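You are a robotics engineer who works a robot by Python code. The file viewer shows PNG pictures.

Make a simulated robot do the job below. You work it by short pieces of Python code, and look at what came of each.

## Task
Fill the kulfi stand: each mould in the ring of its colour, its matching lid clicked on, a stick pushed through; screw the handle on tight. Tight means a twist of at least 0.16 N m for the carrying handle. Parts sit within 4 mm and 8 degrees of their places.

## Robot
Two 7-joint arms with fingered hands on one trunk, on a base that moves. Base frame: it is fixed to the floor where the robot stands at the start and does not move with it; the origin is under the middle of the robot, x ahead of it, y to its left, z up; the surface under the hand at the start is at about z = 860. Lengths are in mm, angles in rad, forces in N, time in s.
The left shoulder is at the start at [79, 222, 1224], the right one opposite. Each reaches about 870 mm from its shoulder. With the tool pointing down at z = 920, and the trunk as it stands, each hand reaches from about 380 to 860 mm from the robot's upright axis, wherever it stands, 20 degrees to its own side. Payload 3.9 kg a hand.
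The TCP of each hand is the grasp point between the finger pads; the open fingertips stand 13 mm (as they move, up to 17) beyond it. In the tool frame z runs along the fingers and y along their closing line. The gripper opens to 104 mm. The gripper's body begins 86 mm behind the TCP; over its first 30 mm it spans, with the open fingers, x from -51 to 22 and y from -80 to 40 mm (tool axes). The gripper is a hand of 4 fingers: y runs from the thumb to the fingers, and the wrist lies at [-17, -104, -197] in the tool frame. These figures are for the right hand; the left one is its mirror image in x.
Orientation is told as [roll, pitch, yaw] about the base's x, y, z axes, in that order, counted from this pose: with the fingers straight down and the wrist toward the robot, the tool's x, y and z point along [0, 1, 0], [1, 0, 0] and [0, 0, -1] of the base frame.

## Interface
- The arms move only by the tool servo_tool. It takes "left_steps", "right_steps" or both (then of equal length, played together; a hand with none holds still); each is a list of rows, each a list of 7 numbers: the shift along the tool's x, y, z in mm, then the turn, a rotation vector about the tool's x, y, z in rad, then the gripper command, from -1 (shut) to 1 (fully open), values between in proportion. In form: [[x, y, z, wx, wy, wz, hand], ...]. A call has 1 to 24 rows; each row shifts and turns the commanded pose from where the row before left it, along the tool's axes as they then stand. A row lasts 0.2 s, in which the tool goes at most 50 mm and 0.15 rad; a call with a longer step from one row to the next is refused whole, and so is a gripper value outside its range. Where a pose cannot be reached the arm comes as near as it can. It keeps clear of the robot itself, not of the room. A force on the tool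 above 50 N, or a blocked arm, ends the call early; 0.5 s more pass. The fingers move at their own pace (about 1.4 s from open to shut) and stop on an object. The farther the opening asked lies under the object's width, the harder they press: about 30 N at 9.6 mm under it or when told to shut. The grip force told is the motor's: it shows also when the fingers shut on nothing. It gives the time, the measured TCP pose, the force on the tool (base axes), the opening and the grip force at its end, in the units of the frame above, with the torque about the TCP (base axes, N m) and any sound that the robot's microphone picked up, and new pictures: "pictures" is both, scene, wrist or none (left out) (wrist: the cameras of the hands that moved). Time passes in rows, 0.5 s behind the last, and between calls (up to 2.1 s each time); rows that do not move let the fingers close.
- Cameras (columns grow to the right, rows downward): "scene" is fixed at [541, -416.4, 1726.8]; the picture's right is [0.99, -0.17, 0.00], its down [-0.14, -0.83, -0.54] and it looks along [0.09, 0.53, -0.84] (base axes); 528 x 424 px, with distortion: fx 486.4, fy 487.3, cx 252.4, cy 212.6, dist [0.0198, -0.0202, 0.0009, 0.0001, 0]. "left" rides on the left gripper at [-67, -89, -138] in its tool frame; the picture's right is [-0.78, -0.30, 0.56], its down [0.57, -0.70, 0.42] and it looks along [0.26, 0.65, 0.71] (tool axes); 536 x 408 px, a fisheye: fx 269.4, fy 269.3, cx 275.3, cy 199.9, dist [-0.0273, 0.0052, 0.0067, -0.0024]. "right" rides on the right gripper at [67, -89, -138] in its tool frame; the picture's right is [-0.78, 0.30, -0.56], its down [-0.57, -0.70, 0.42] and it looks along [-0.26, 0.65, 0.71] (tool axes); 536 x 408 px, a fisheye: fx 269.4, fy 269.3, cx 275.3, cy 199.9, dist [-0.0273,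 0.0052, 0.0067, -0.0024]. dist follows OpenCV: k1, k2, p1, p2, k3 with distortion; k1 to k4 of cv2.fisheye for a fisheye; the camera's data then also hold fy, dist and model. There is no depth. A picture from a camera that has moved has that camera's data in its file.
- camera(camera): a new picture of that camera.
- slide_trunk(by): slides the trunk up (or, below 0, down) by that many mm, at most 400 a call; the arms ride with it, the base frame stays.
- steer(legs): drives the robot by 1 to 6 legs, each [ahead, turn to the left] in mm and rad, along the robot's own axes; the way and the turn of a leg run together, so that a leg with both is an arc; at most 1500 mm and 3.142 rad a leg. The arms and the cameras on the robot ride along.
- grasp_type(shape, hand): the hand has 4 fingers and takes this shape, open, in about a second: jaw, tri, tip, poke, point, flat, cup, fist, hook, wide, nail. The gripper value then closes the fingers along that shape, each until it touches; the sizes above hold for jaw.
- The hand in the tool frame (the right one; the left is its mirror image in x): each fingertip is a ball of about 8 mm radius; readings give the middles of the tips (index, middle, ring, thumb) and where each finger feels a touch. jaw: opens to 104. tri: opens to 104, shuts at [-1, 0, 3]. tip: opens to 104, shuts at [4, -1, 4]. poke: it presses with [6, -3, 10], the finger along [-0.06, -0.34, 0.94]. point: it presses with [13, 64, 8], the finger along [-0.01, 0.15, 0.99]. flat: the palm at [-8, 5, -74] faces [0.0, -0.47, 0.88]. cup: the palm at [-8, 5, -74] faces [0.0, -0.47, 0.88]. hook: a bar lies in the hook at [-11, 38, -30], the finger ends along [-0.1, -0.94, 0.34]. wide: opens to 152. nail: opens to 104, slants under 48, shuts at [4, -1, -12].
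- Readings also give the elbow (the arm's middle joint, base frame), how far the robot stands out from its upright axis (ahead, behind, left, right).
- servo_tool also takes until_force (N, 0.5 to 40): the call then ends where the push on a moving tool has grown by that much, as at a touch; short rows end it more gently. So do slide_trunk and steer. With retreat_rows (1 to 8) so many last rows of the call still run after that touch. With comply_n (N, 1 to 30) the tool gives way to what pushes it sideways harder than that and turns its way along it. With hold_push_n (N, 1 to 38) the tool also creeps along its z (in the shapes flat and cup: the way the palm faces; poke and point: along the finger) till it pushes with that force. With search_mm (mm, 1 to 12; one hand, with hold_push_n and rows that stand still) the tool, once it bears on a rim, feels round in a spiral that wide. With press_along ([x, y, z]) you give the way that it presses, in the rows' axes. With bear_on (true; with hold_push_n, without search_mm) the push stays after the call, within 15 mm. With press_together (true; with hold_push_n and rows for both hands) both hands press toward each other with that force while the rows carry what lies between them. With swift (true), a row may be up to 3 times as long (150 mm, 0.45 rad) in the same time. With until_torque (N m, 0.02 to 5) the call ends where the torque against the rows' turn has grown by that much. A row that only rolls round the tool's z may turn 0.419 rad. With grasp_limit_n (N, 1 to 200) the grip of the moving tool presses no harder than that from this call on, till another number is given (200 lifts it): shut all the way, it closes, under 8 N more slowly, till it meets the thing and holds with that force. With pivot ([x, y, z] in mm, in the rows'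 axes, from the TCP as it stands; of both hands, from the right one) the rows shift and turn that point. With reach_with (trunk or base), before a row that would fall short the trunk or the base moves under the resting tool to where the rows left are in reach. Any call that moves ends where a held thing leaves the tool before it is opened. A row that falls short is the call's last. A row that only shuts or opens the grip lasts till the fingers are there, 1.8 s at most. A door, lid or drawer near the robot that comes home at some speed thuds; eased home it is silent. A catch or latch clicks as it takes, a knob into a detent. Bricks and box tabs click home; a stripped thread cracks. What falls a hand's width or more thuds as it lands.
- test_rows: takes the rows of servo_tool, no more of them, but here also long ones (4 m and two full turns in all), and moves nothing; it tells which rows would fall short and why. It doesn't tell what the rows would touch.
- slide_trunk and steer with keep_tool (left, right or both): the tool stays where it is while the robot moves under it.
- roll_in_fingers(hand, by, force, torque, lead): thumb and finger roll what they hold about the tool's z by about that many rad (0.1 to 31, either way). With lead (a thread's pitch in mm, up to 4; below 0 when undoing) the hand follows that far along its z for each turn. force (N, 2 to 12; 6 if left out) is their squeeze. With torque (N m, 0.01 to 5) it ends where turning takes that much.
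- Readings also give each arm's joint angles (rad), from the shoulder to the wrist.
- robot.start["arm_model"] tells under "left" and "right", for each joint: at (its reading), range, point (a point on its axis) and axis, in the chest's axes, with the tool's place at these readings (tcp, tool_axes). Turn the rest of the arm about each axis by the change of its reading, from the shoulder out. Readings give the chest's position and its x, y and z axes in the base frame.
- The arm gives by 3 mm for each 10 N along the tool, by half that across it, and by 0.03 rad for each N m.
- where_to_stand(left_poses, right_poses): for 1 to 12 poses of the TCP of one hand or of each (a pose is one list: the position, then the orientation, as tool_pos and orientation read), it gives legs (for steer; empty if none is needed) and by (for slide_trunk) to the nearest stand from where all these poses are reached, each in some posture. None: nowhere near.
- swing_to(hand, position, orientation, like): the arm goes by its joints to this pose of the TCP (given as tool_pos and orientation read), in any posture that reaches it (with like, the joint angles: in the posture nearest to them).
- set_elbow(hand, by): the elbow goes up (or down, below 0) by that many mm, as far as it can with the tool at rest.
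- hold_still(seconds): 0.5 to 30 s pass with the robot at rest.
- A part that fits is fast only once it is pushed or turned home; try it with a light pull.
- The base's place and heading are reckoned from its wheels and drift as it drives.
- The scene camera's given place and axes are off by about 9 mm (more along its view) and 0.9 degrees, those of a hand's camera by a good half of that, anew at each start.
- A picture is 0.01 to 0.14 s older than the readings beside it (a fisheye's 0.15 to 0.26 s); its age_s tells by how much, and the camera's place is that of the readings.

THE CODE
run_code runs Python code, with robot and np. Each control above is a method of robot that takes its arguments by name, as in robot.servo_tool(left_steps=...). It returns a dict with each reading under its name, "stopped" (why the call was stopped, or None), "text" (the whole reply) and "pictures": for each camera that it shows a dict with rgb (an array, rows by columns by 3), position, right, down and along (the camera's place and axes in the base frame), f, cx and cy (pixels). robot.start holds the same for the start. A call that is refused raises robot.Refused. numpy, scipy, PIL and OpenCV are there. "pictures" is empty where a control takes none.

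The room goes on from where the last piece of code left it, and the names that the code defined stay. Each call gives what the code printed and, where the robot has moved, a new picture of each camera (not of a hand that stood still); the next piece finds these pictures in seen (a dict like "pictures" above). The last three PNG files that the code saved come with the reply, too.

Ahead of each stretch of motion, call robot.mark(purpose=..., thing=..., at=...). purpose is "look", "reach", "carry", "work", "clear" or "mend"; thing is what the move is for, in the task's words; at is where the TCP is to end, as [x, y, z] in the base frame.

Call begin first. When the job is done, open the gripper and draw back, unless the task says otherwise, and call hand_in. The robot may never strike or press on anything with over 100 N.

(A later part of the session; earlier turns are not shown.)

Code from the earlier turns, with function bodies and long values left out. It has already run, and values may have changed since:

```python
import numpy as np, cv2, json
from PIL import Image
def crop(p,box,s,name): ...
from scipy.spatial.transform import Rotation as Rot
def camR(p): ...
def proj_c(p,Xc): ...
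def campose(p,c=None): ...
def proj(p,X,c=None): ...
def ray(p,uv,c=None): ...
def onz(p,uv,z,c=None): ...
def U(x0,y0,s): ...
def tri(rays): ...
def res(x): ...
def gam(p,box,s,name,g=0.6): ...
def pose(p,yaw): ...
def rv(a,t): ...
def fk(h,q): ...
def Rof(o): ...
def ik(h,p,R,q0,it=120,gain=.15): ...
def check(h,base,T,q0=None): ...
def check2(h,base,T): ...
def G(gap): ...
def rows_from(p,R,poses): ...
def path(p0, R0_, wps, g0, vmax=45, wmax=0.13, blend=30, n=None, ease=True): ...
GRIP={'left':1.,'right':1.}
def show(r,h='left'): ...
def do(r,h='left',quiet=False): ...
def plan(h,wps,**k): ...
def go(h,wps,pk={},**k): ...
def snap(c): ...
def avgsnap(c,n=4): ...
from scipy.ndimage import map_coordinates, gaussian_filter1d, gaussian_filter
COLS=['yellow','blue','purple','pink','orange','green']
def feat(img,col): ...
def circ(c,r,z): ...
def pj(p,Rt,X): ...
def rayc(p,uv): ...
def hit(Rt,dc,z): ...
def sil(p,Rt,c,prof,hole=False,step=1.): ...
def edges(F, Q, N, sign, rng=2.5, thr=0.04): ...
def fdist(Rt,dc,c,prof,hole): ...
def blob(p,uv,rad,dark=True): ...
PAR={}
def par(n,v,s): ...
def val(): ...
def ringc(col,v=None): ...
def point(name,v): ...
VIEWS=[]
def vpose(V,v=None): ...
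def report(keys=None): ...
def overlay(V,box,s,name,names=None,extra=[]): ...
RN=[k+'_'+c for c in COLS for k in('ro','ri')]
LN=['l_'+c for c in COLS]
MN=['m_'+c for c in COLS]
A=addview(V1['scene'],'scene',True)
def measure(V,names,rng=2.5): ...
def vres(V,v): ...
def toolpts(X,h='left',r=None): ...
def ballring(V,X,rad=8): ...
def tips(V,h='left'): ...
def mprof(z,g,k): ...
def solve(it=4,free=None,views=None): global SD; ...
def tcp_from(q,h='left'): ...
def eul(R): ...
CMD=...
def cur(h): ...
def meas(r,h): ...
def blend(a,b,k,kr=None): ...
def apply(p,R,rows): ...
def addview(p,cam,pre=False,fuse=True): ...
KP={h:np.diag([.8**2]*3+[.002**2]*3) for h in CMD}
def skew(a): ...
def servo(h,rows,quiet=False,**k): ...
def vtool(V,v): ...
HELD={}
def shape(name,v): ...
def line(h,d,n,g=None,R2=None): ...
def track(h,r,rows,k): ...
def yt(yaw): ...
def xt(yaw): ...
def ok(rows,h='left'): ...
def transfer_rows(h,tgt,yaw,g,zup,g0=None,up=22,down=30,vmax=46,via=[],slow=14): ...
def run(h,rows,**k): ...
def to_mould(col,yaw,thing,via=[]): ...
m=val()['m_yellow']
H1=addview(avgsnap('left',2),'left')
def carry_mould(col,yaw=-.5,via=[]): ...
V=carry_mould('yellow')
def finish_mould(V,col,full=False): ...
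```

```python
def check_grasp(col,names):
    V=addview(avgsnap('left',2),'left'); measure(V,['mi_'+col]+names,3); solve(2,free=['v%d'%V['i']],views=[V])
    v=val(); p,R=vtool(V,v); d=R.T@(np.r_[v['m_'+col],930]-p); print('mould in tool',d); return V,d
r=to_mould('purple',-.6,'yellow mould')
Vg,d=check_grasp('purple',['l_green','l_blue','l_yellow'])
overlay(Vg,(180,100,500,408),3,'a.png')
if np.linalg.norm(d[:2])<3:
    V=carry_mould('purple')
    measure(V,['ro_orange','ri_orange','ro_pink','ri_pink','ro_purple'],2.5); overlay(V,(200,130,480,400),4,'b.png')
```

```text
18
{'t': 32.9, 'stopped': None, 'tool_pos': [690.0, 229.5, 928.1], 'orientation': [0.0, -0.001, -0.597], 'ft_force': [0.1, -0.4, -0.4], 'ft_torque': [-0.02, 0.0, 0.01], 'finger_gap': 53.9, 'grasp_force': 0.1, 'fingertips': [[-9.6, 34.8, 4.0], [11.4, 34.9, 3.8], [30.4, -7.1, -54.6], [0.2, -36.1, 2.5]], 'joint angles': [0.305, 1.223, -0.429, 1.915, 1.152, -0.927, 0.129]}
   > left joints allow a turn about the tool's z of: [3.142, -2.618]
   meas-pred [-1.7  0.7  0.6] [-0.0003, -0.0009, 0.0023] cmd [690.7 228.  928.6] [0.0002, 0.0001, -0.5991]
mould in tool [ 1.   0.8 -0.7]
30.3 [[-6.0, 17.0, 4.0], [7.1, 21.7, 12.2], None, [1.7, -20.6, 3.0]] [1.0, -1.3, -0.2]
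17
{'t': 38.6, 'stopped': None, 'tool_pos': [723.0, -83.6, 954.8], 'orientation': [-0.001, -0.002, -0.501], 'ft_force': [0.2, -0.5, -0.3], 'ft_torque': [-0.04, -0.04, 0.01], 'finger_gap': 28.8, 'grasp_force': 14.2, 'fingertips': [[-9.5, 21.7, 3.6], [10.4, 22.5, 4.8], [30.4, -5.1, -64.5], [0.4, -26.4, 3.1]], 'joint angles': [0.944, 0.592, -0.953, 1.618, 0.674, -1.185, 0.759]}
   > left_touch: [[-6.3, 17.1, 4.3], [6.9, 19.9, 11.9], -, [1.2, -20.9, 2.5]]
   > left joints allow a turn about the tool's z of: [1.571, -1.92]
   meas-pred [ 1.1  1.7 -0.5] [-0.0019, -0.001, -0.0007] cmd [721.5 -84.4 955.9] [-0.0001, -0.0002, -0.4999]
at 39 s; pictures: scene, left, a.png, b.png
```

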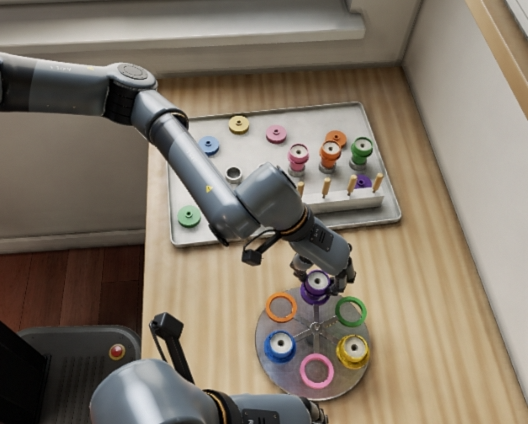

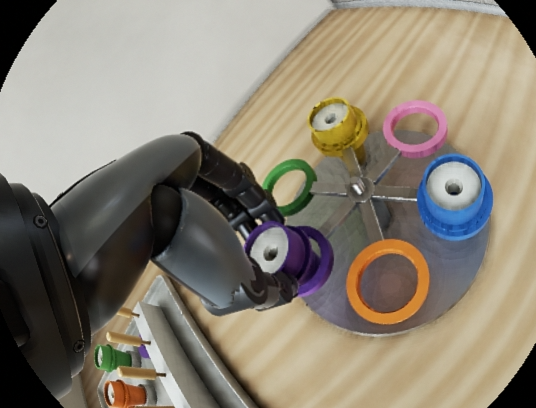

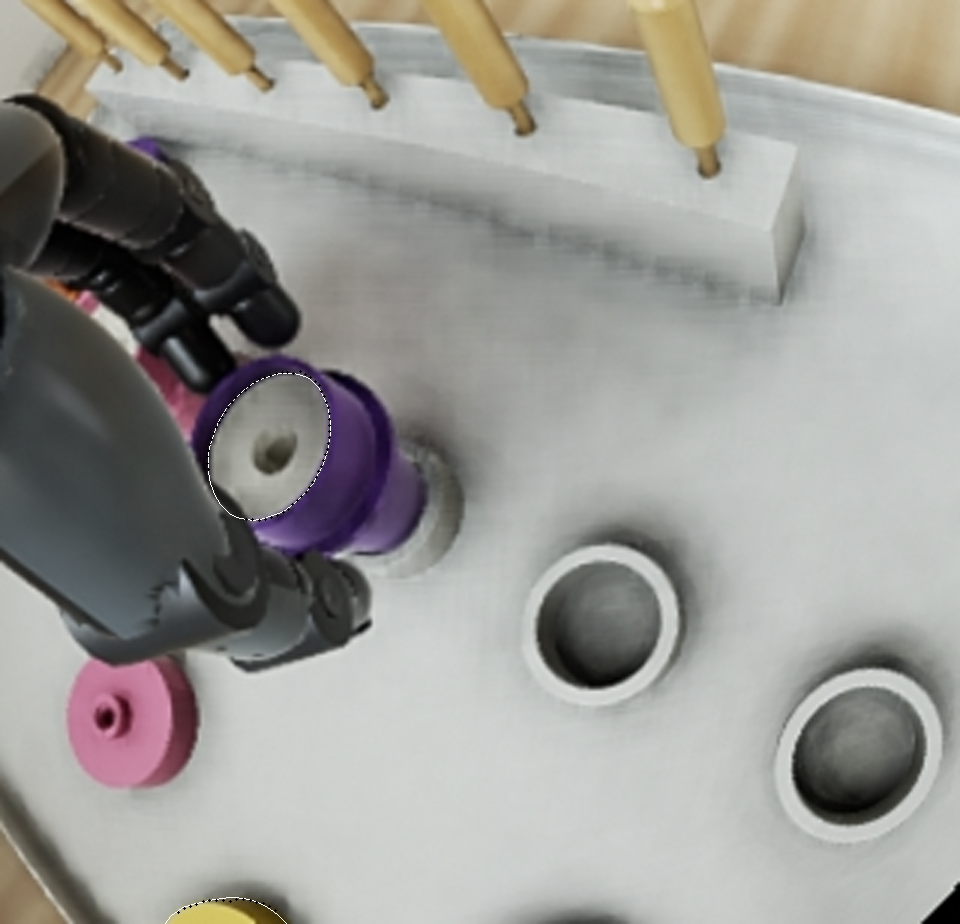

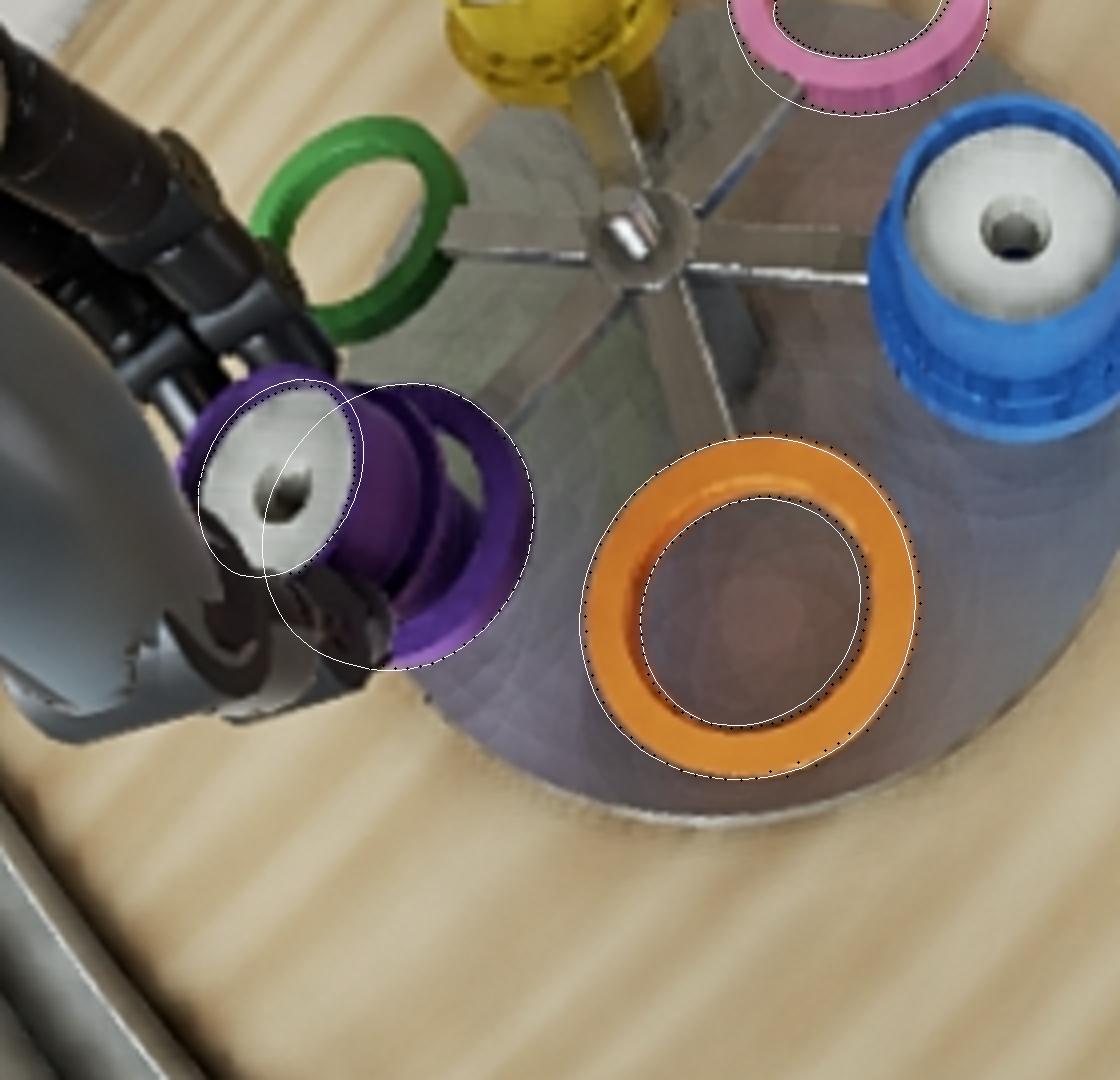

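```python
_shape1=shape
def shape(name,v):
    k,col=name.split('_')
    if k=='pi': g=v['mould']; return (ringc(col,v)[:2]+v['p_'+col],*mprof(v['stand'][2]+v['pz'][0]-g[2],g,'mi'))
    return _shape1(name,v)
par('pz',[18.2],2)
for c in COLS: par('p_'+c,[0,0],.8)
measure(V,['pi_blue','pi_yellow','ro_green','ri_green'],2.5)
r=finish_mould(V,'purple')
if r and r['stopped'] and abs(r['left_tool_pos'][2]-941)<2.5:
    r=to_mould('pink',-.5,'purple mould')
    Vg,d=check_grasp('pink',['l_pink','l_blue','l_yellow'])
    overlay(Vg,(180,100,500,408),3,'a.png')
    if np.linalg.norm(d[:2])<3:
        V=carry_mould('pink',-.6)
        measure(V,['ro_orange','ri_orange','ro_pink','pi_blue','pi_purple'],2.5); overlay(V,(170,130,450,408),4,'b.png')
```

```text
0.42615225877515517
held [ 1.5 -1.2 -1.7] offset [-1.7 -3.1  0. ] true tcp [722.8 -83.2 955. ]
{'t': 40.2, 'stopped': "stopped in row 6 (left hand): the force on the tool changed by as much as was asked; the commanded pose now lies on the row's line, as far along as the tool got", 'tool_pos': [721.0, -87.5, 943.3], 'orientation': [0.001, -0.002, -0.499], 'ft_force': [2.4, 1.2, 0.0], 'ft_torque': [0.0, -0.03, -0.01], 'finger_gap': 29.2, 'grasp_force': 14.4, 'fingertips': [[-9.5, 21.7, 3.6], [10.4, 22.5, 4.8], [29.3, -3.7, -64.3], [-0.6, -27.0, 2.7]], 'joint angles': [0.934, 0.571, -0.967, 1.6, 0.649, -1.171, 0.77]}
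   > left_touch: [[-5.6, 16.8, 3.9], [7.0, 20.1, 11.8], -, [1.1, -20.2, 2.5]]
   > left joints allow a turn about the tool's z of: [1.571, -1.92]
   > stopped in row 6 (left hand): the force on the tool changed by as much as was asked; the commanded pose now lies on the row's line, as far along as the tool got
   meas-pred [ 0.9 -0.6  7.6] [-0.0008, -0.0019, 0.0005] cmd [719.9 -87.6 943.7] [-0.0001, -0.0002, -0.4998]
15
{'t': 45.2, 'stopped': None, 'tool_pos': [760.8, 224.9, 928.8], 'orientation': [-0.001, -0.002, -0.501], 'ft_force': [0.8, -0.5, -0.8], 'ft_torque': [-0.01, -0.03, -0.02], 'finger_gap': 54.6, 'grasp_force': 0.1, 'fingertips': [[-9.9, 34.8, 3.9], [10.9, 34.8, 4.7], [29.8, -6.5, -53.8], [-0.4, -35.7, 2.5]], 'joint angles': [0.569, 1.11, -0.6, 1.646, 1.127, -0.934, 0.161]}
   > left joints allow a turn about the tool's z of: [1.396, -2.793]
   meas-pred [-0.4 -0.5  0.9] [-0.0023, -0.0014, -0.0004] cmd [761.1 225.1 928.7] [0.0001, -0.0002, -0.5]
mould in tool [ 0.3 -1.  -0.5]
31.8 [[-5.8, 16.7, 4.0], [6.8, 19.9, 12.2], None, [-0.5, -21.3, 2.2]] [0.5, -0.4, -0.2]
20
{'t': 51.6, 'stopped': None, 'tool_pos': [688.0, -220.1, 956.9], 'orientation': [0.002, -0.004, -0.604], 'ft_force': [-0.1, -1.6, 0.1], 'ft_torque': [-0.01, 0.0, -0.01], 'finger_gap': 29.5, 'grasp_force': 13.7, 'fingertips': [[-9.2, 21.2, 3.7], [11.5, 21.4, 2.9], [29.6, -3.5, -65.7], [-0.2, -25.3, 2.4]], 'joint angles': [1.145, 0.3, -1.108, 1.372, 0.681, -1.15, 0.834]}
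   > left_touch: [[-5.4, 16.9, 3.9], [9.2, 16.2, 3.2], -, [0.4, -20.9, 3.9]]
   > left joints allow a turn about the tool's z of: [1.222, -1.222]
   meas-pred [-0.8  1.1  1.1] [0.0002, -0.004, -0.0032] cmd [ 688.8 -220.8  956.4] [-0.0001, -0.0006, -0.6007]
at 52 s; pictures: scene, left, a.png, b.png
```

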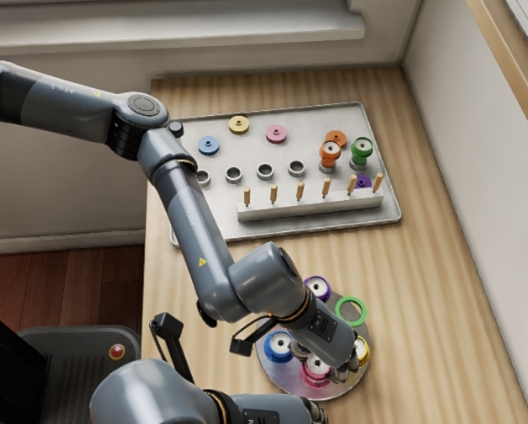

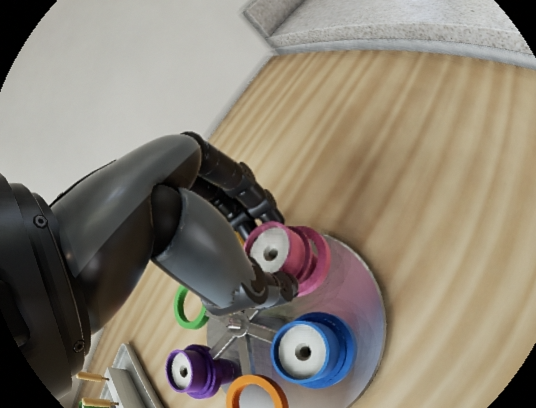

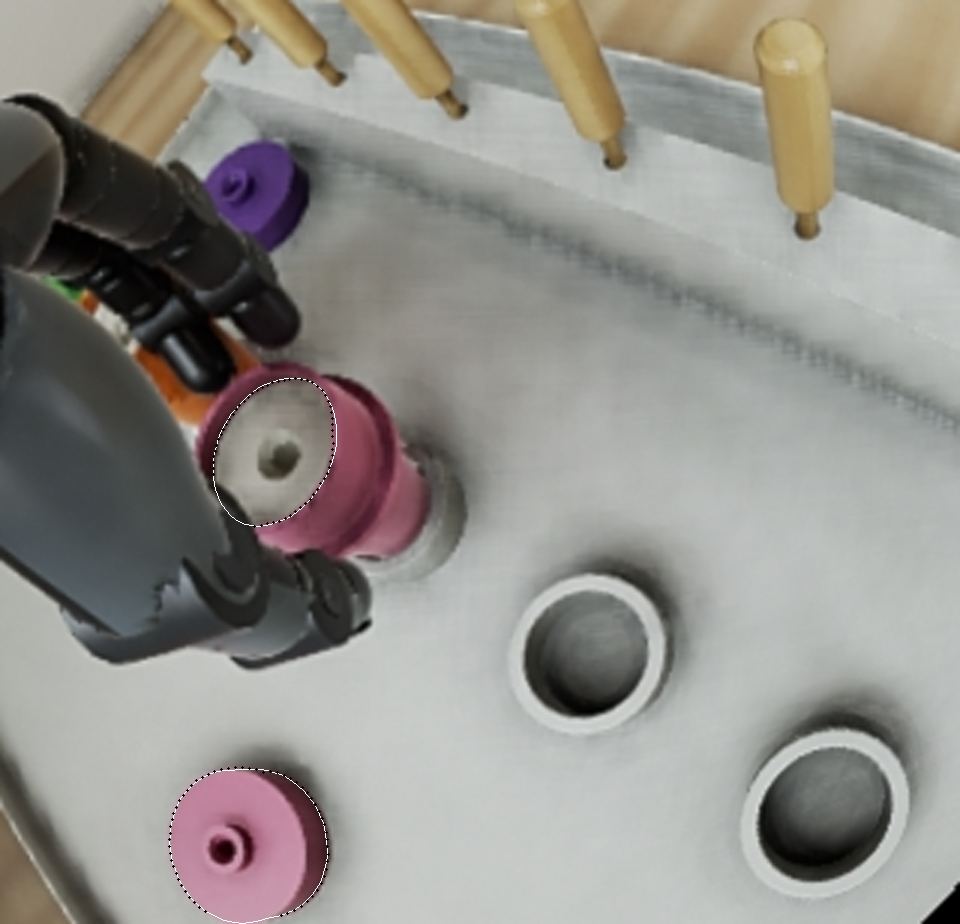

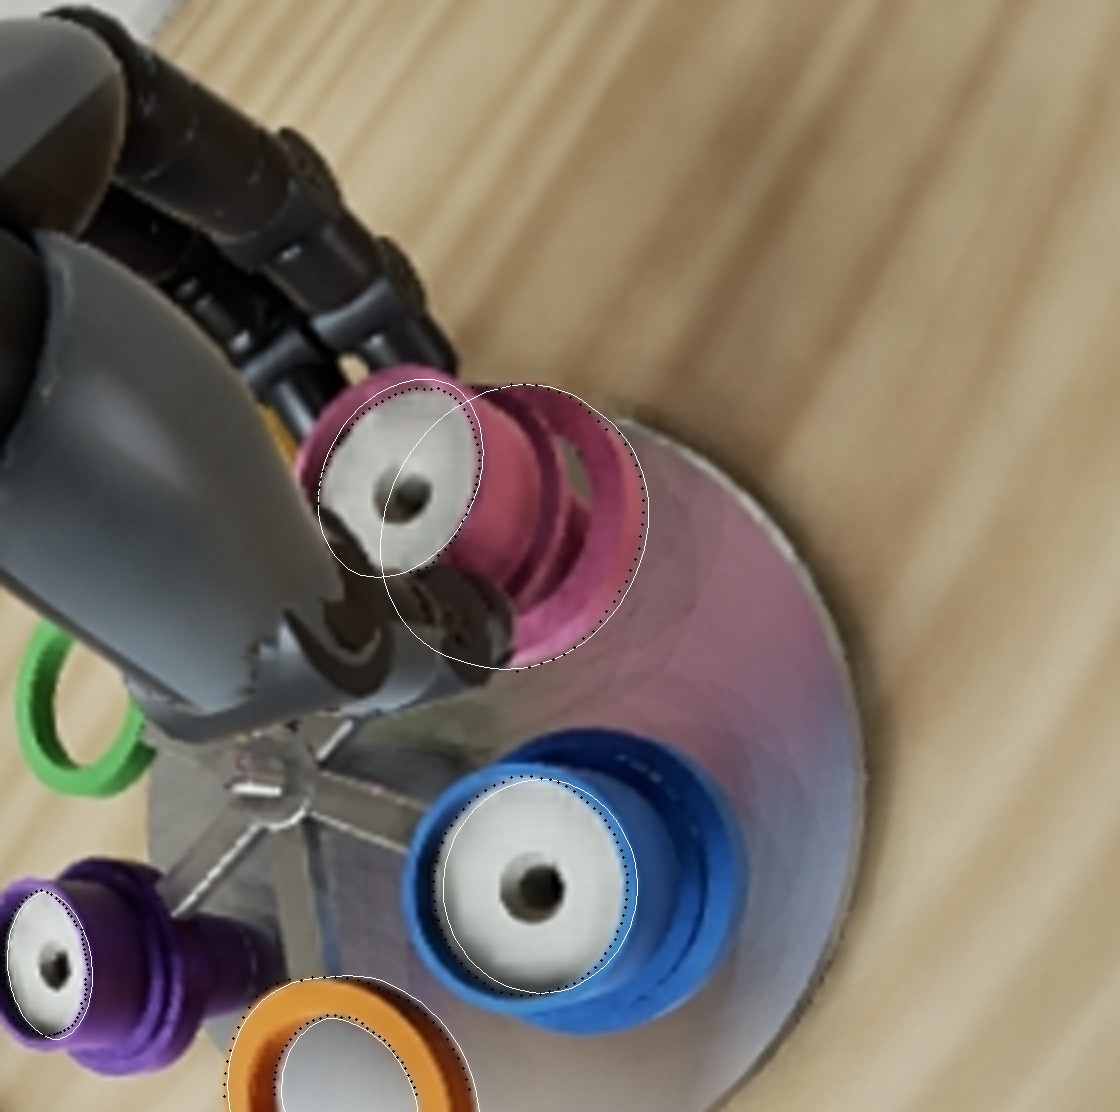

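```python
def ycc(img):
    img=np.asarray(img,float); Y=img@[.299,.587,.114]; return np.stack([Y,(img[...,2]-Y)*.564,(img[...,0]-Y)*.713],-1)
def refine(p,Q,N,rng=1.5,thr=5):
    if len(Q)==0: return Q,N
    if 'ycc' not in p: p['ycc']=ycc(p['rgb'])
    ts=np.arange(-rng-1,rng+1.01,.125); X=Q[:,None,:]+N[:,None,:]*ts[None,:,None]; T=np.c_[-N[:,1],N[:,0]]
    g=0
    for c in range(3):
        pr=np.mean([map_coordinates(p['ycc'][...,c],[X[...,1]+o*T[:,1:2],X[...,0]+o*T[:,0:1]],order=3,mode='nearest') for o in(-.7,0,.7)],0)
        g=g+(gaussian_filter1d(pr,3,axis=1,order=1,mode='nearest')*8)**2
    g=np.sqrt(g); k=(g*np.exp(-.5*(ts/(rng*1.2))**2))[:,8:-8].argmax(1)+8; i=np.arange(len(Q))
    for _ in range(6): k=np.clip(k+(g[i,k+1]>g[i,k])*1-((g[i,k-1]>g[i,k])&(g[i,k+1]<=g[i,k])),2,len(ts)-3)
    a,b,c=g[i,k-1],g[i,k],g[i,k+1]; okk=(b>thr)&(b>=a)&(b>=c)&(np.abs(ts[k])<=rng+.3)
    t=ts[k]+.125*.5*(a-c)/(a-2*b+c-1e-12); return (Q+N*t[:,None])[okk],N[okk]
def measure(V,names,rng=2.5):
    v=val(); Rt=vpose(V,v); p=V['p']
    for n in names:
        c,prof,hole=shape(n,v); Q,N=sil(p,Rt,c,prof,hole); Q,N=edges(feat(p['rgb'],n.split('_')[1]),Q,N,-1 if hole else 1,rng,thr=.025); Q,N=refine(p,Q,N)
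        if len(Q)<8: V['E'].pop(n,None); continue
        dc=rayc(p,Q); w=np.abs(fdist(Rt,rayc(p,Q+.5*N),c,prof,hole)-fdist(Rt,rayc(p,Q-.5*N),c,prof,hole))
        V['E'][n]=(Q,dc,np.linalg.norm(np.r_[c[:2],prof[0][1]]-Rt[1])/np.maximum(w,.2)/.25/np.sqrt(max(1,len(Q)/8)))
def vres(V,v):
    Rt=vpose(V,v); r=[np.zeros(0)]
    for n,(Q,dc,w) in V['E'].items():
        c,prof,hole=shape(n,v); e=fdist(Rt,dc,c,prof,hole)*w/np.linalg.norm(np.r_[c[:2],prof[0][1]]-Rt[1]); r.append(e-.4*np.clip(e,-1.5,1.5).mean())
    if V['Pt']:
        ns=list(V['Pt']); uv=pj(V['p'],Rt,np.array([point(n,v) for n in ns]))
        r.append(((uv-np.array([V['Pt'][n][0] for n in ns]))/np.array([V['Pt'][n][1] for n in ns])[:,None]).ravel())
    return np.concatenate(r)
import time; t0=time.time()
measure(V,['ro_green','ri_green'])
for k in range(2):
    for X in VIEWS: measure(X,list(X['E']),2.5)
    print(solve(2),time.time()-t0)
report(['cal_left','cal_right','cal_scene','stand','ring','ice','lidshape','mould','pz','p_blue','p_yellow','p_purple','hb','hyellow','hpurple','hpink']+MN+LN)
v=val()
for X in VIEWS:
    if X['cam']=='left': print(X['i'],v['v%d'%X['i']][:3],np.round(v['v%d'%X['i']][3:],4).tolist(),round(float(np.median(np.abs(np.r_[vres(X,v),0]))),2))
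overlay(V,(160,200,380,408),6,'a.png')
```

```text
0.23754403322419143 37.132370471954346
0.23815394628994907 74.81566023826599
cal_left [3.81, 3.58, -1.84, 0.0069, -0.0021, 0.0017] +- [0.47, 0.45, 0.76, 0.0009, 0.0009, 0.001]
cal_right [5.19, -2.49, 2.54, -0.0056, 0.0081, -0.0054] +- [0.95, 0.83, 0.98, 0.0015, 0.0016, 0.0017]
cal_scene [-2.21, -7.46, 1.36, -0.0023, 0.0124, -0.0024] +- [1.48, 1.32, 1.36, 0.0011, 0.0014, 0.0016]
stand [703.56, -153.35, 925.23, 1.34, 70.04] +- [0.6, 0.5, 0.73, 0.0011, 0.09]
ring [26.89, 20.16, 8.15] +- [0.05, 0.05, 0.1]
ice [926.67] +- [0.77]
lidshape [23.88, 876.08, 13.1] +- [0.06, 0.8, 0.2]
mould [20.12, 17.97, 5.56, 23.41, 18.22] +- [0.09, 0.05, 0.16, 0.08, 0.38]
pz [19.74] +- [0.22]
p_blue [0.68, 0.61] +- [0.1, 0.1]
p_yellow [-0.52, 1.26] +- [0.25, 0.2]
p_purple [-0.67, -0.72] +- [0.26, 0.26]
hb [-1.18, -0.81, -3.73] +- [0.49, 0.48, 0.73]
hyellow [1.07, 0.33, -2.11] +- [0.51, 0.53, 0.72]
hpurple [1.38, -0.54, -1.76] +- [0.52, 0.54, 0.73]
hpink [1.08, -0.88, -1.88] +- [0.51, 0.53, 0.73]
m_yellow [549.53, 232.29] +- [0.59, 0.51]
m_blue [619.85, 229.79] +- [0.59, 0.51]
m_purple [689.76, 227.46] +- [0.6, 0.52]
m_pink [759.48, 224.84] +- [0.62, 0.53]
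m_orange [829.53, 222.55] +- [0.65, 0.57]
m_green [899.46, 220.19] +- [0.7, 0.61]
l_yellow [654.05, 373.14] +- [0.66, 0.63]
l_blue [575.42, 322.12] +- [0.62, 0.58]
l_purple [886.58, 159.02] +- [0.76, 0.59]
l_pink [735.16, 330.85] +- [0.66, 0.6]
l_orange [867.77, 291.7] +- [0.77, 0.64]
l_green [512.08, 139.83] +- [0.59, 0.51]
1 [0.5 0.2 0.7] [-0.0004, 0.0026, -0.0021] 0.2
3 [-0.3  2.2  0.5] [0.0002, 0.0017, -0.0008] 0.19
5 [-0.6  0.7  0. ] [0.0013, 0.0006, 0.0011] 0.18
6 [-0.2 -0.3 -0.2] [0.0014, -0.0002, 0.0013] 0.19
7 [0. 0. 0.] [0.0, 0.0, 0.0] 0.0
8 [ 0.1 -0.  -0.6] [-0.0006, -0.0024, 0.0015] 0.35
11 [ 0.5 -0.1  0.4] [0.0018, -0.0006, -0.0009] 0.17
12 [-0.7 -0.7 -0.4] [-0.0009, -0.0015, -0.001] 0.39
13 [ 0.1 -0.7 -0.1] [-0.0003, -0.0003, -0.0001] 0.15
14 [-0.5  0.6  0.8] [0.0001, 0.001, -0.001] 0.27
15 [-0.4 -0.4 -0.6] [-0.0001, -0.001, 0.0022] 0.18
16 [0.8 0.3 0.3] [-0.0011, 0.0005, -0.0] 0.24
at 52 s; pictures: a.png
```

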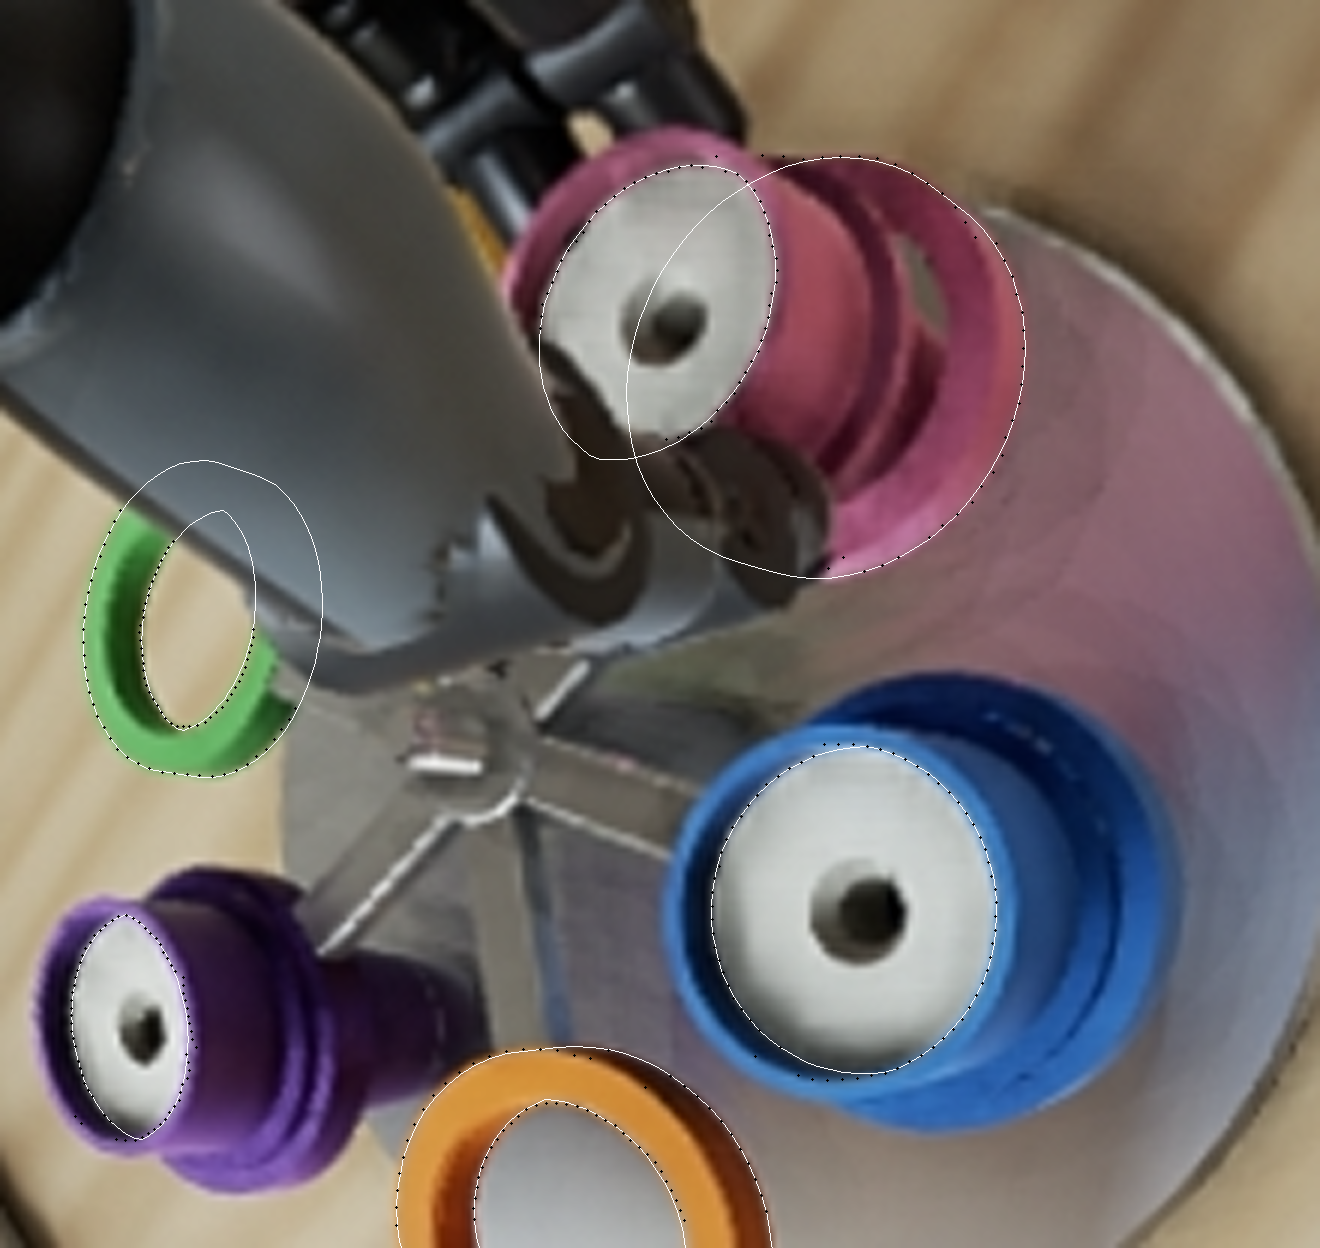

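```python
for c in ('yellow','purple','pink'): PAR['h'+c][1]=np.array([.3,-.6,-3.6]); PAR['h'+c][2]=np.array([1,.8,.6])
PAR['hb'][1]=np.array([.3,-.6,-4.6]); PAR['hb'][2]=np.array([1,.8,.8])
def carry_mould(col,yaw=-.5,via=[]):
    r=servo('left',[[0,0,0,0,0,0,-1]],grasp_limit_n=14,quiet=True); print(r['left_finger_gap'],r.get('left_touch'),r['left_ft_force'])
    if not 25<r['left_finger_gap']<40: return
    c=ringc(col); tgt=np.r_[c[:2],956]+.6*yt(yaw)
    rows=transfer_rows('left',tgt,yaw,-1,1055,up=26,down=48,slow=17,via=via); print(len(rows))
    if not ok(rows[:24]): return
    robot.mark(purpose='carry',thing=col+' mould',at=[tgt[0],tgt[1],941])
    r=run('left',rows)
    if r['stopped'] or np.linalg.norm(r['left_ft_force'])>3: return
    V=addview(avgsnap('left',2),'left'); pn='h'+col; par(pn,[.3,-.6,-3.6],[1,.8,.6]); HELD[pn]=('mi',V,pn)
    measure(V,[pn+'_'+col],3)
    return V
r=finish_mould(V,'pink')
if r and r['stopped'] and abs(r['left_tool_pos'][2]-941)<2:
    r=to_mould('orange',-.35,'pink mould')
    Vg,d=check_grasp('orange',['l_pink','l_purple','l_yellow'])
    overlay(Vg,(180,100,500,408),3,'a.png')
    if np.linalg.norm(d[:2])<3:
        V=carry_mould('orange',-.55)
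        measure(V,['ro_orange','pi_blue','pi_pink','pi_yellow'],2.5); overlay(V,(170,80,450,358),4,'b.png')
```

```text
0.24590657431423926
held [ 0.6 -1.6 -3. ] offset [ 0.6 -2.7  0. ] true tcp [ 687.9 -220.3  956. ]
{'t': 53.5, 'stopped': "stopped in row 6 (left hand): the force on the tool changed by as much as was asked; the commanded pose now lies on the row's line, as far along as the tool got", 'tool_pos': [691.3, -221.8, 941.5], 'orientation': [0.002, -0.004, -0.604], 'ft_force': [-0.6, -2.2, 1.3], 'ft_torque': [0.03, -0.01, -0.01], 'finger_gap': 29.6, 'grasp_force': 13.6, 'fingertips': [[-9.2, 21.2, 3.7], [11.5, 21.4, 2.9], [29.6, -3.5, -65.7], [0.4, -26.8, 2.8]], 'joint angles': [1.131, 0.279, -1.122, 1.332, 0.665, -1.115, 0.831]}
   > left_touch: [[-6.2, 17.5, 3.9], [8.5, 16.2, 3.2], -, [-0.6, -20.1, 2.8]]
   > left joints allow a turn about the tool's z of: [1.222, -1.222]
   > stopped in row 6 (left hand): the force on the tool changed by as much as was asked; the commanded pose now lies on the row's line, as far along as the tool got
   meas-pred [1.8 1.6 4.2] [-0.0005, -0.0042, -0.0032] cmd [ 689.7 -223.3  940.8] [0.0, -0.0007, -0.6007]
19
{'t': 59.6, 'stopped': None, 'tool_pos': [828.9, 220.3, 933.6], 'orientation': [-0.002, -0.012, -0.352], 'ft_force': [-1.3, -0.7, 6.4], 'ft_torque': [-0.06, -0.39, 0.0], 'finger_gap': 54.7, 'grasp_force': 0.1, 'fingertips': [[-10.6, 34.0, 3.9], [10.5, 35.3, 3.9], [29.6, -6.6, -53.5], [-0.1, -36.7, 2.7]], 'joint angles': [0.81, 0.979, -0.756, 1.34, 1.084, -0.916, 0.243]}
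   > left_touch: [-, [12.7, 48.7, 0.2], -, -]
   > left joints allow a turn about the tool's z of: [0.698, -1.92]
   meas-pred [-1.1 -1.9  3.9] [-0.0045, -0.0102, -0.0021] cmd [830.  222.2 929.2] [0.0006, -0.0004, -0.35]
mould in tool [ 1.1 -2.1  3.9]
31.7 [[-6.8, 15.0, 4.4], [11.6, 38.1, 2.1], None, [2.2, -21.9, 3.1]] [-2.4, -0.6, 6.0]
18
{'t': 64.9, 'stopped': None, 'tool_pos': [651.1, -106.0, 955.5], 'orientation': [-0.004, -0.002, -0.55], 'ft_force': [-0.2, -0.1, -0.7], 'ft_torque': [-0.03, -0.03, -0.02], 'finger_gap': 31.2, 'grasp_force': 9.7, 'fingertips': [[-9.4, 20.7, 3.7], [10.7, 22.8, 4.2], [29.5, -6.1, -64.4], [-0.1, -26.5, 2.9]], 'joint angles': [0.942, 0.654, -1.058, 1.85, 0.639, -1.237, 0.922]}
   > left_touch: [[-6.8, 15.2, 3.3], [10.1, 16.7, 4.5], -, [0.8, -20.4, 3.4]]
   > left joints allow a turn about the tool's z of: [2.269, -2.443]
   meas-pred [-1.9 -1.1 -0.6] [-0.0033, 0.0011, -0.001] cmd [ 652.5 -106.   955.8] [-0.0003, -0.0002, -0.5502]
at 65 s; pictures: scene, left, a.png, b.png
```

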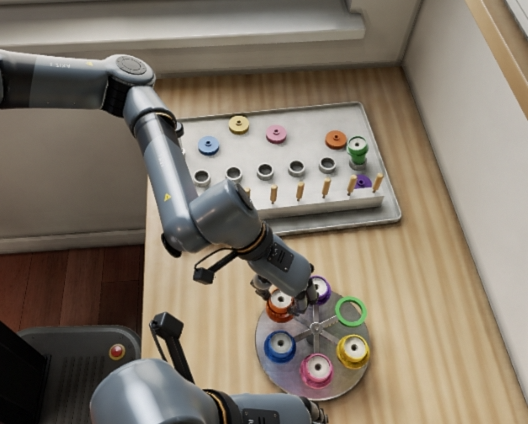

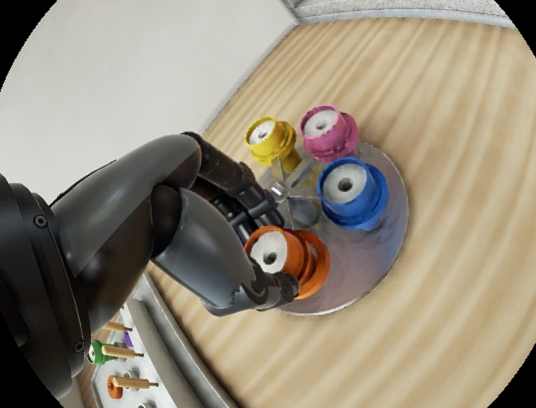

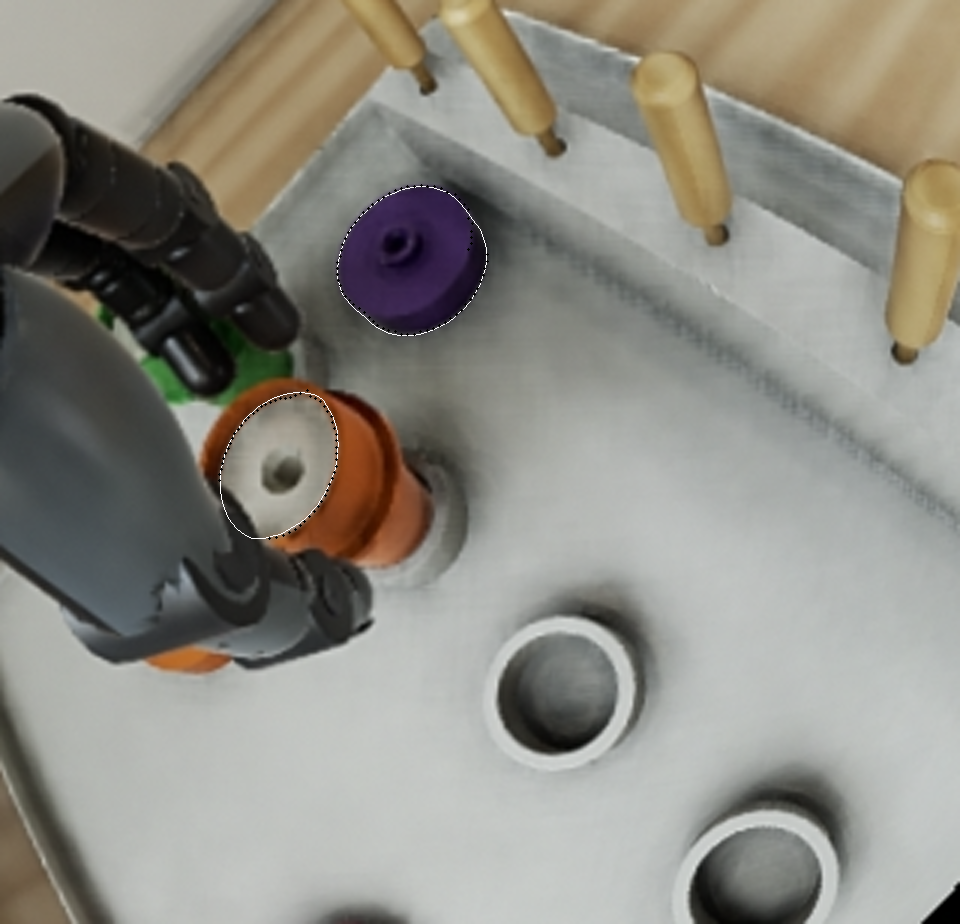

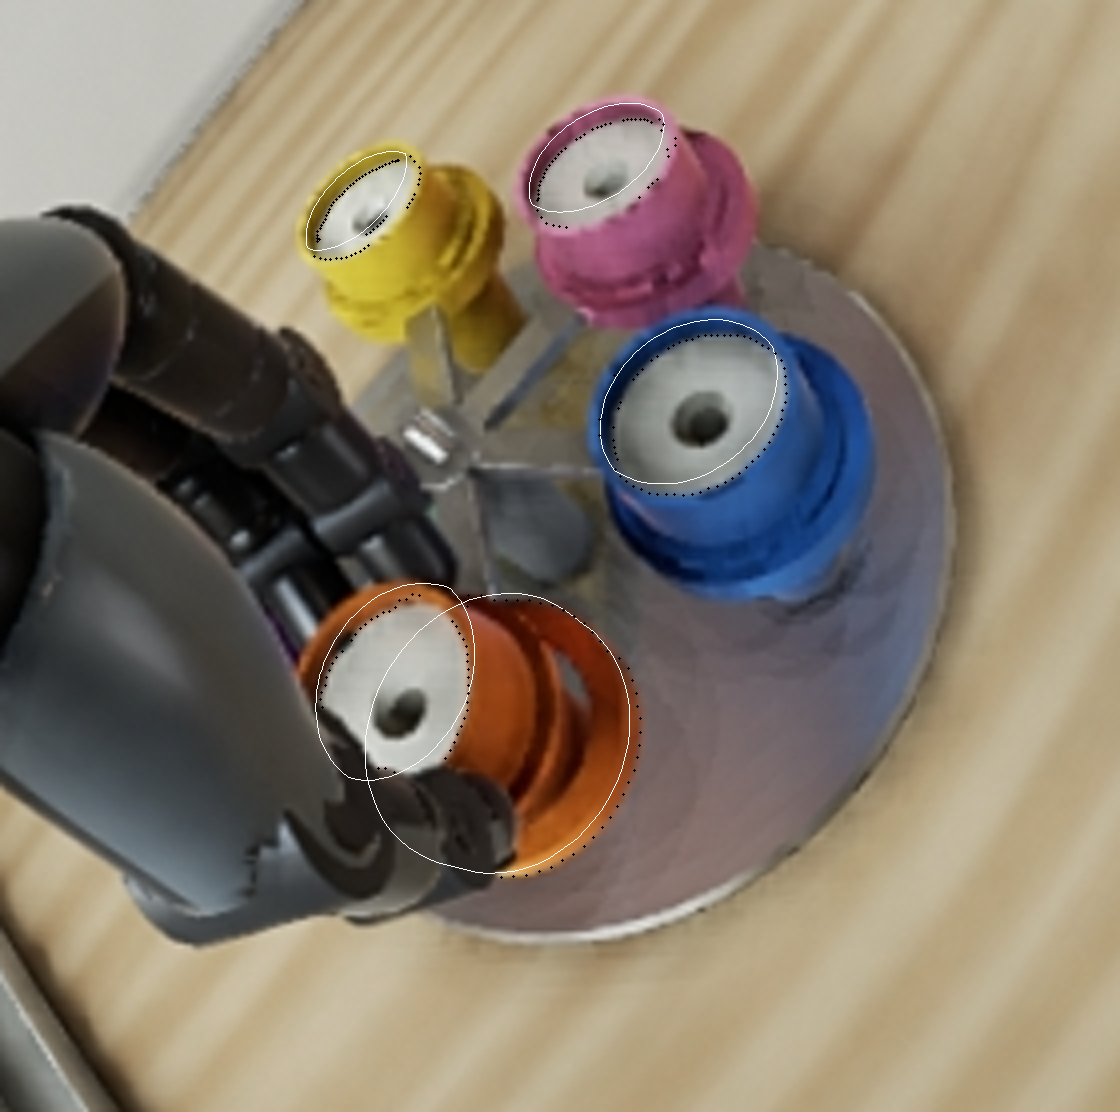

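```python
Xs=addview(avgsnap('scene',3),'scene',True); Xr=addview(avgsnap('right',3),'right')
measure(Xs,['pi_blue','pi_pink','pi_yellow','ro_green','ri_green','mi_green']); measure(Xr,['pi_blue','pi_pink','pi_yellow','ro_green','ri_green'])
overlay(Xs,(250,260,390,400),7,'a.png'); overlay(Xr,(30,100,190,260),7,'b.png')
a=np.hstack([cv2.resize(np.clip(p['rgb'],0,255).astype(np.uint8)[125:205,320:400],None,fx=8,fy=8,interpolation=cv2.INTER_CUBIC) for p in (A['p'],Xs['p'])]); Image.fromarray(a).save('c.png')
```

```text
at 65 s; pictures: a.png, b.png, c.png
```

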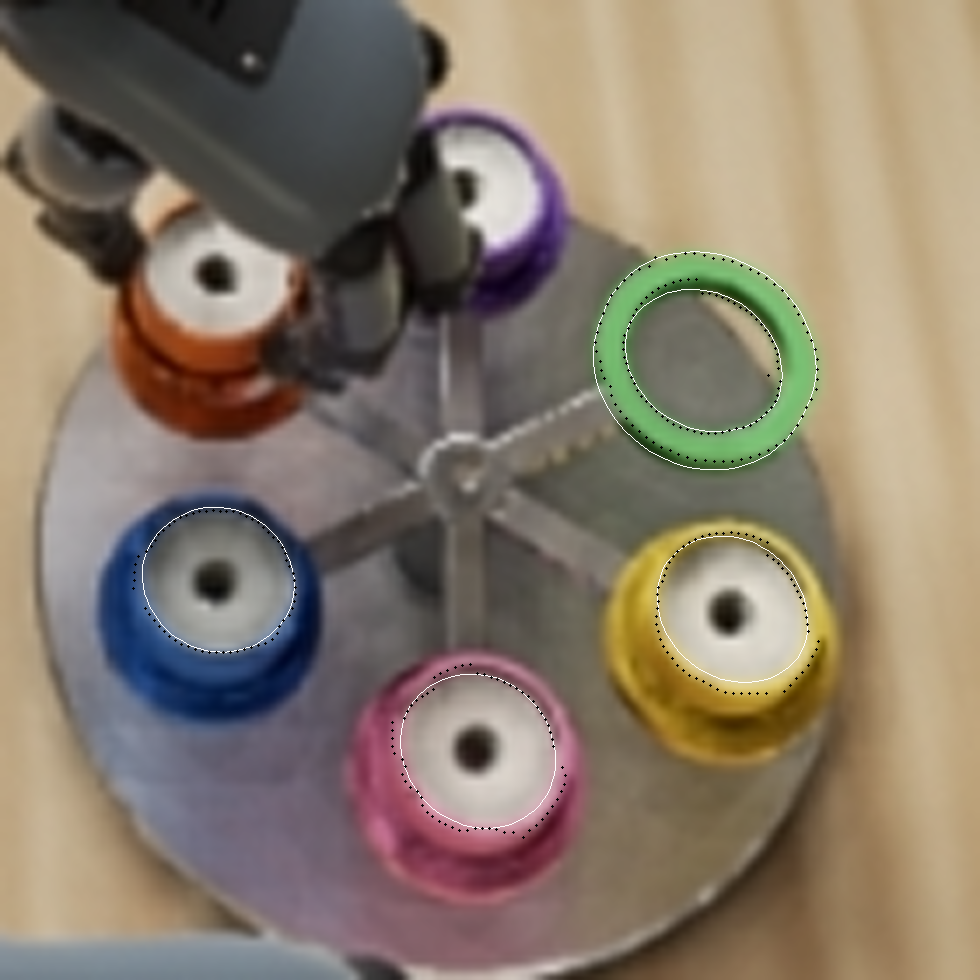

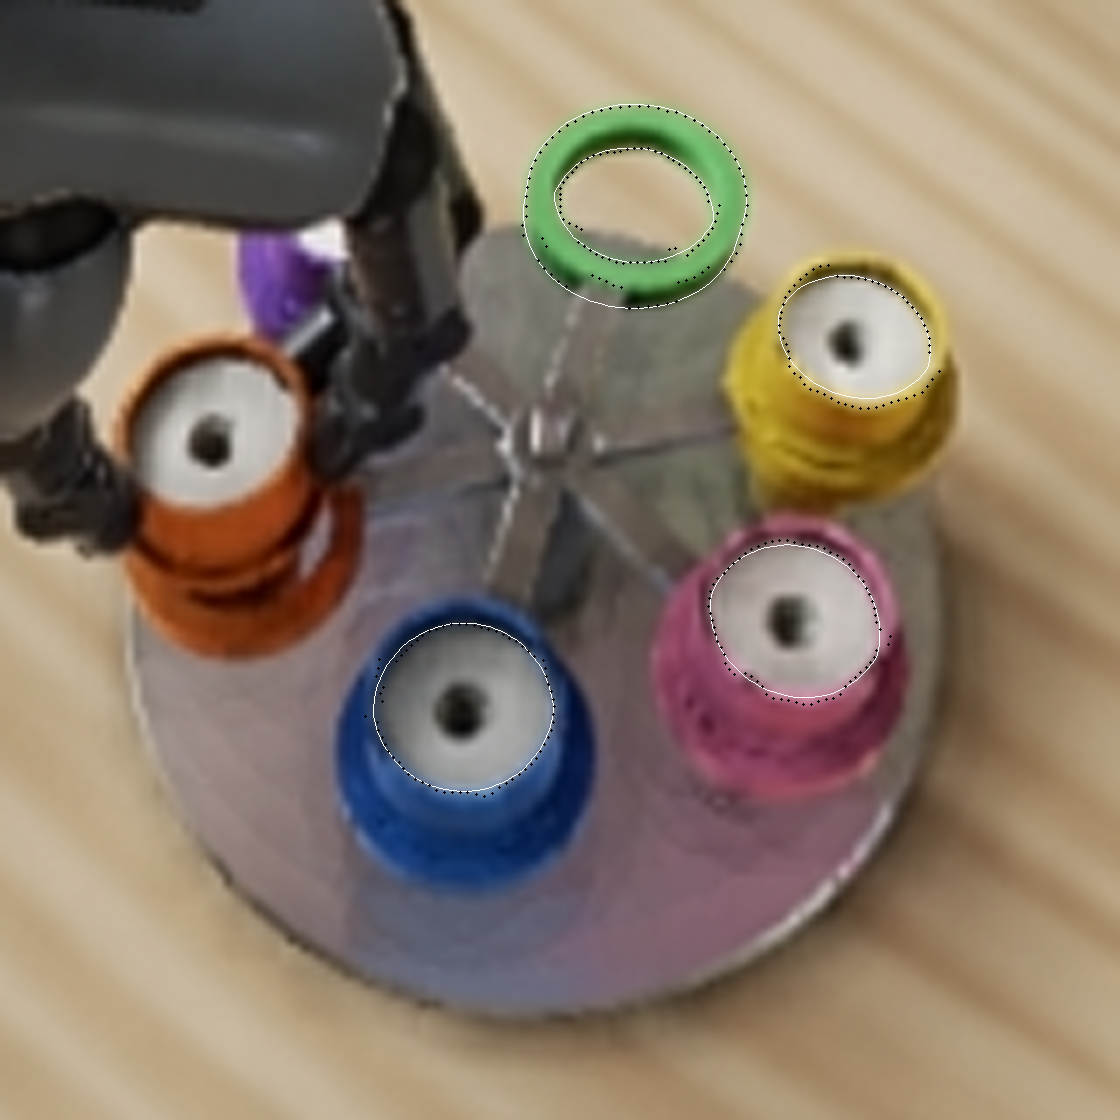

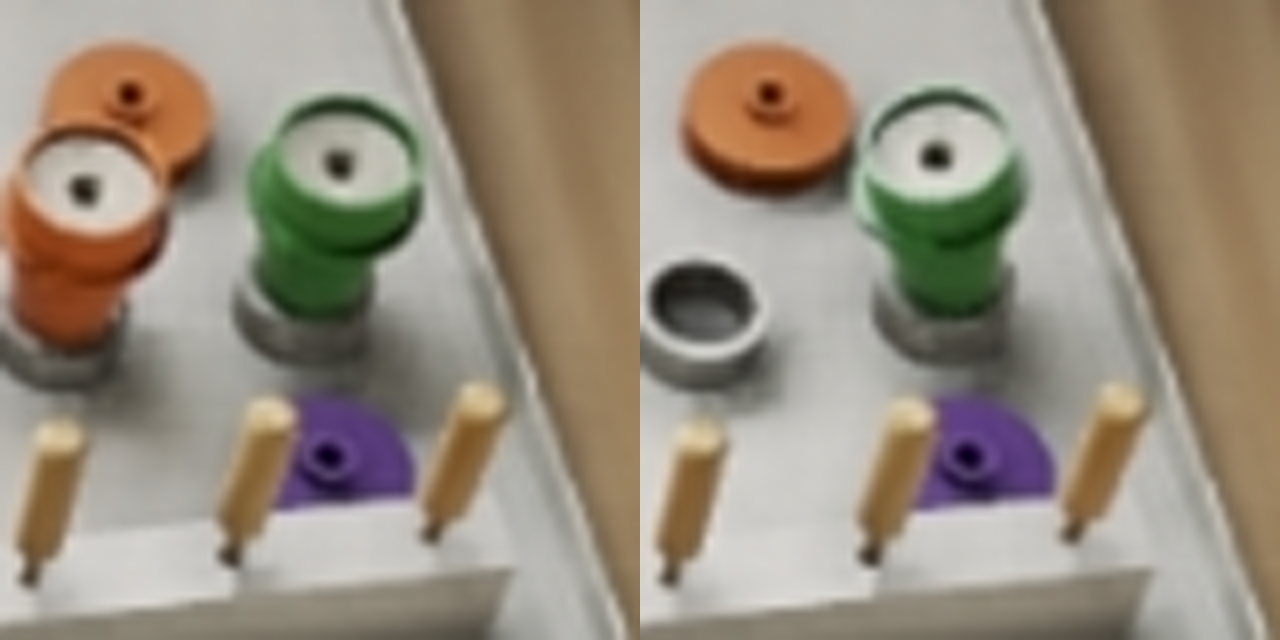

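```python
VIEWS[:]=[X for X in VIEWS if X is not Vg]
Xs['E'].pop('mi_green',None)
for X in (Xs,Xr):
    for n in ('pi_blue','pi_pink','pi_yellow'): X['E'].pop(n,None)
PAR['horange'][0]=np.array([.3,-.6,.5]); PAR['horange'][1]=np.array([.3,-.6,.5]); PAR['horange'][2]=np.array([1,.8,1.]); PAR['v%d'%V['i']][2][:]=[1.2,1.2,1.2,.003,.003,.003]
for k in range(2):
    solve(2,free=['v%d'%V['i'],'horange'],views=[V]); measure(V,list(V['E']),3)
solve(2,free=['v%d'%V['i'],'horange'],views=[V]); v=val()
c=shape('horange_orange',v)[0]; print(v['horange'],ringc('orange')-c,vtool(V,v)[0],np.round(eul(vtool(V,v)[1]),4).tolist(),v['v%d'%V['i']].tolist())
overlay(V,(170,80,450,358),4,'b.png')
```

```text
[ 3.7 -1.5  0. ] [  0.2  -2.7 -34.8] [ 651.6 -106.6  960.1] [-0.0045, -0.0017, -0.5509] [-2.7478332208902754, -1.7129865820553127, -3.235590178641949, 0.0015027601529117713, 0.0007987437503238546, -0.0014850945524967915]
at 65 s; pictures: b.png
```

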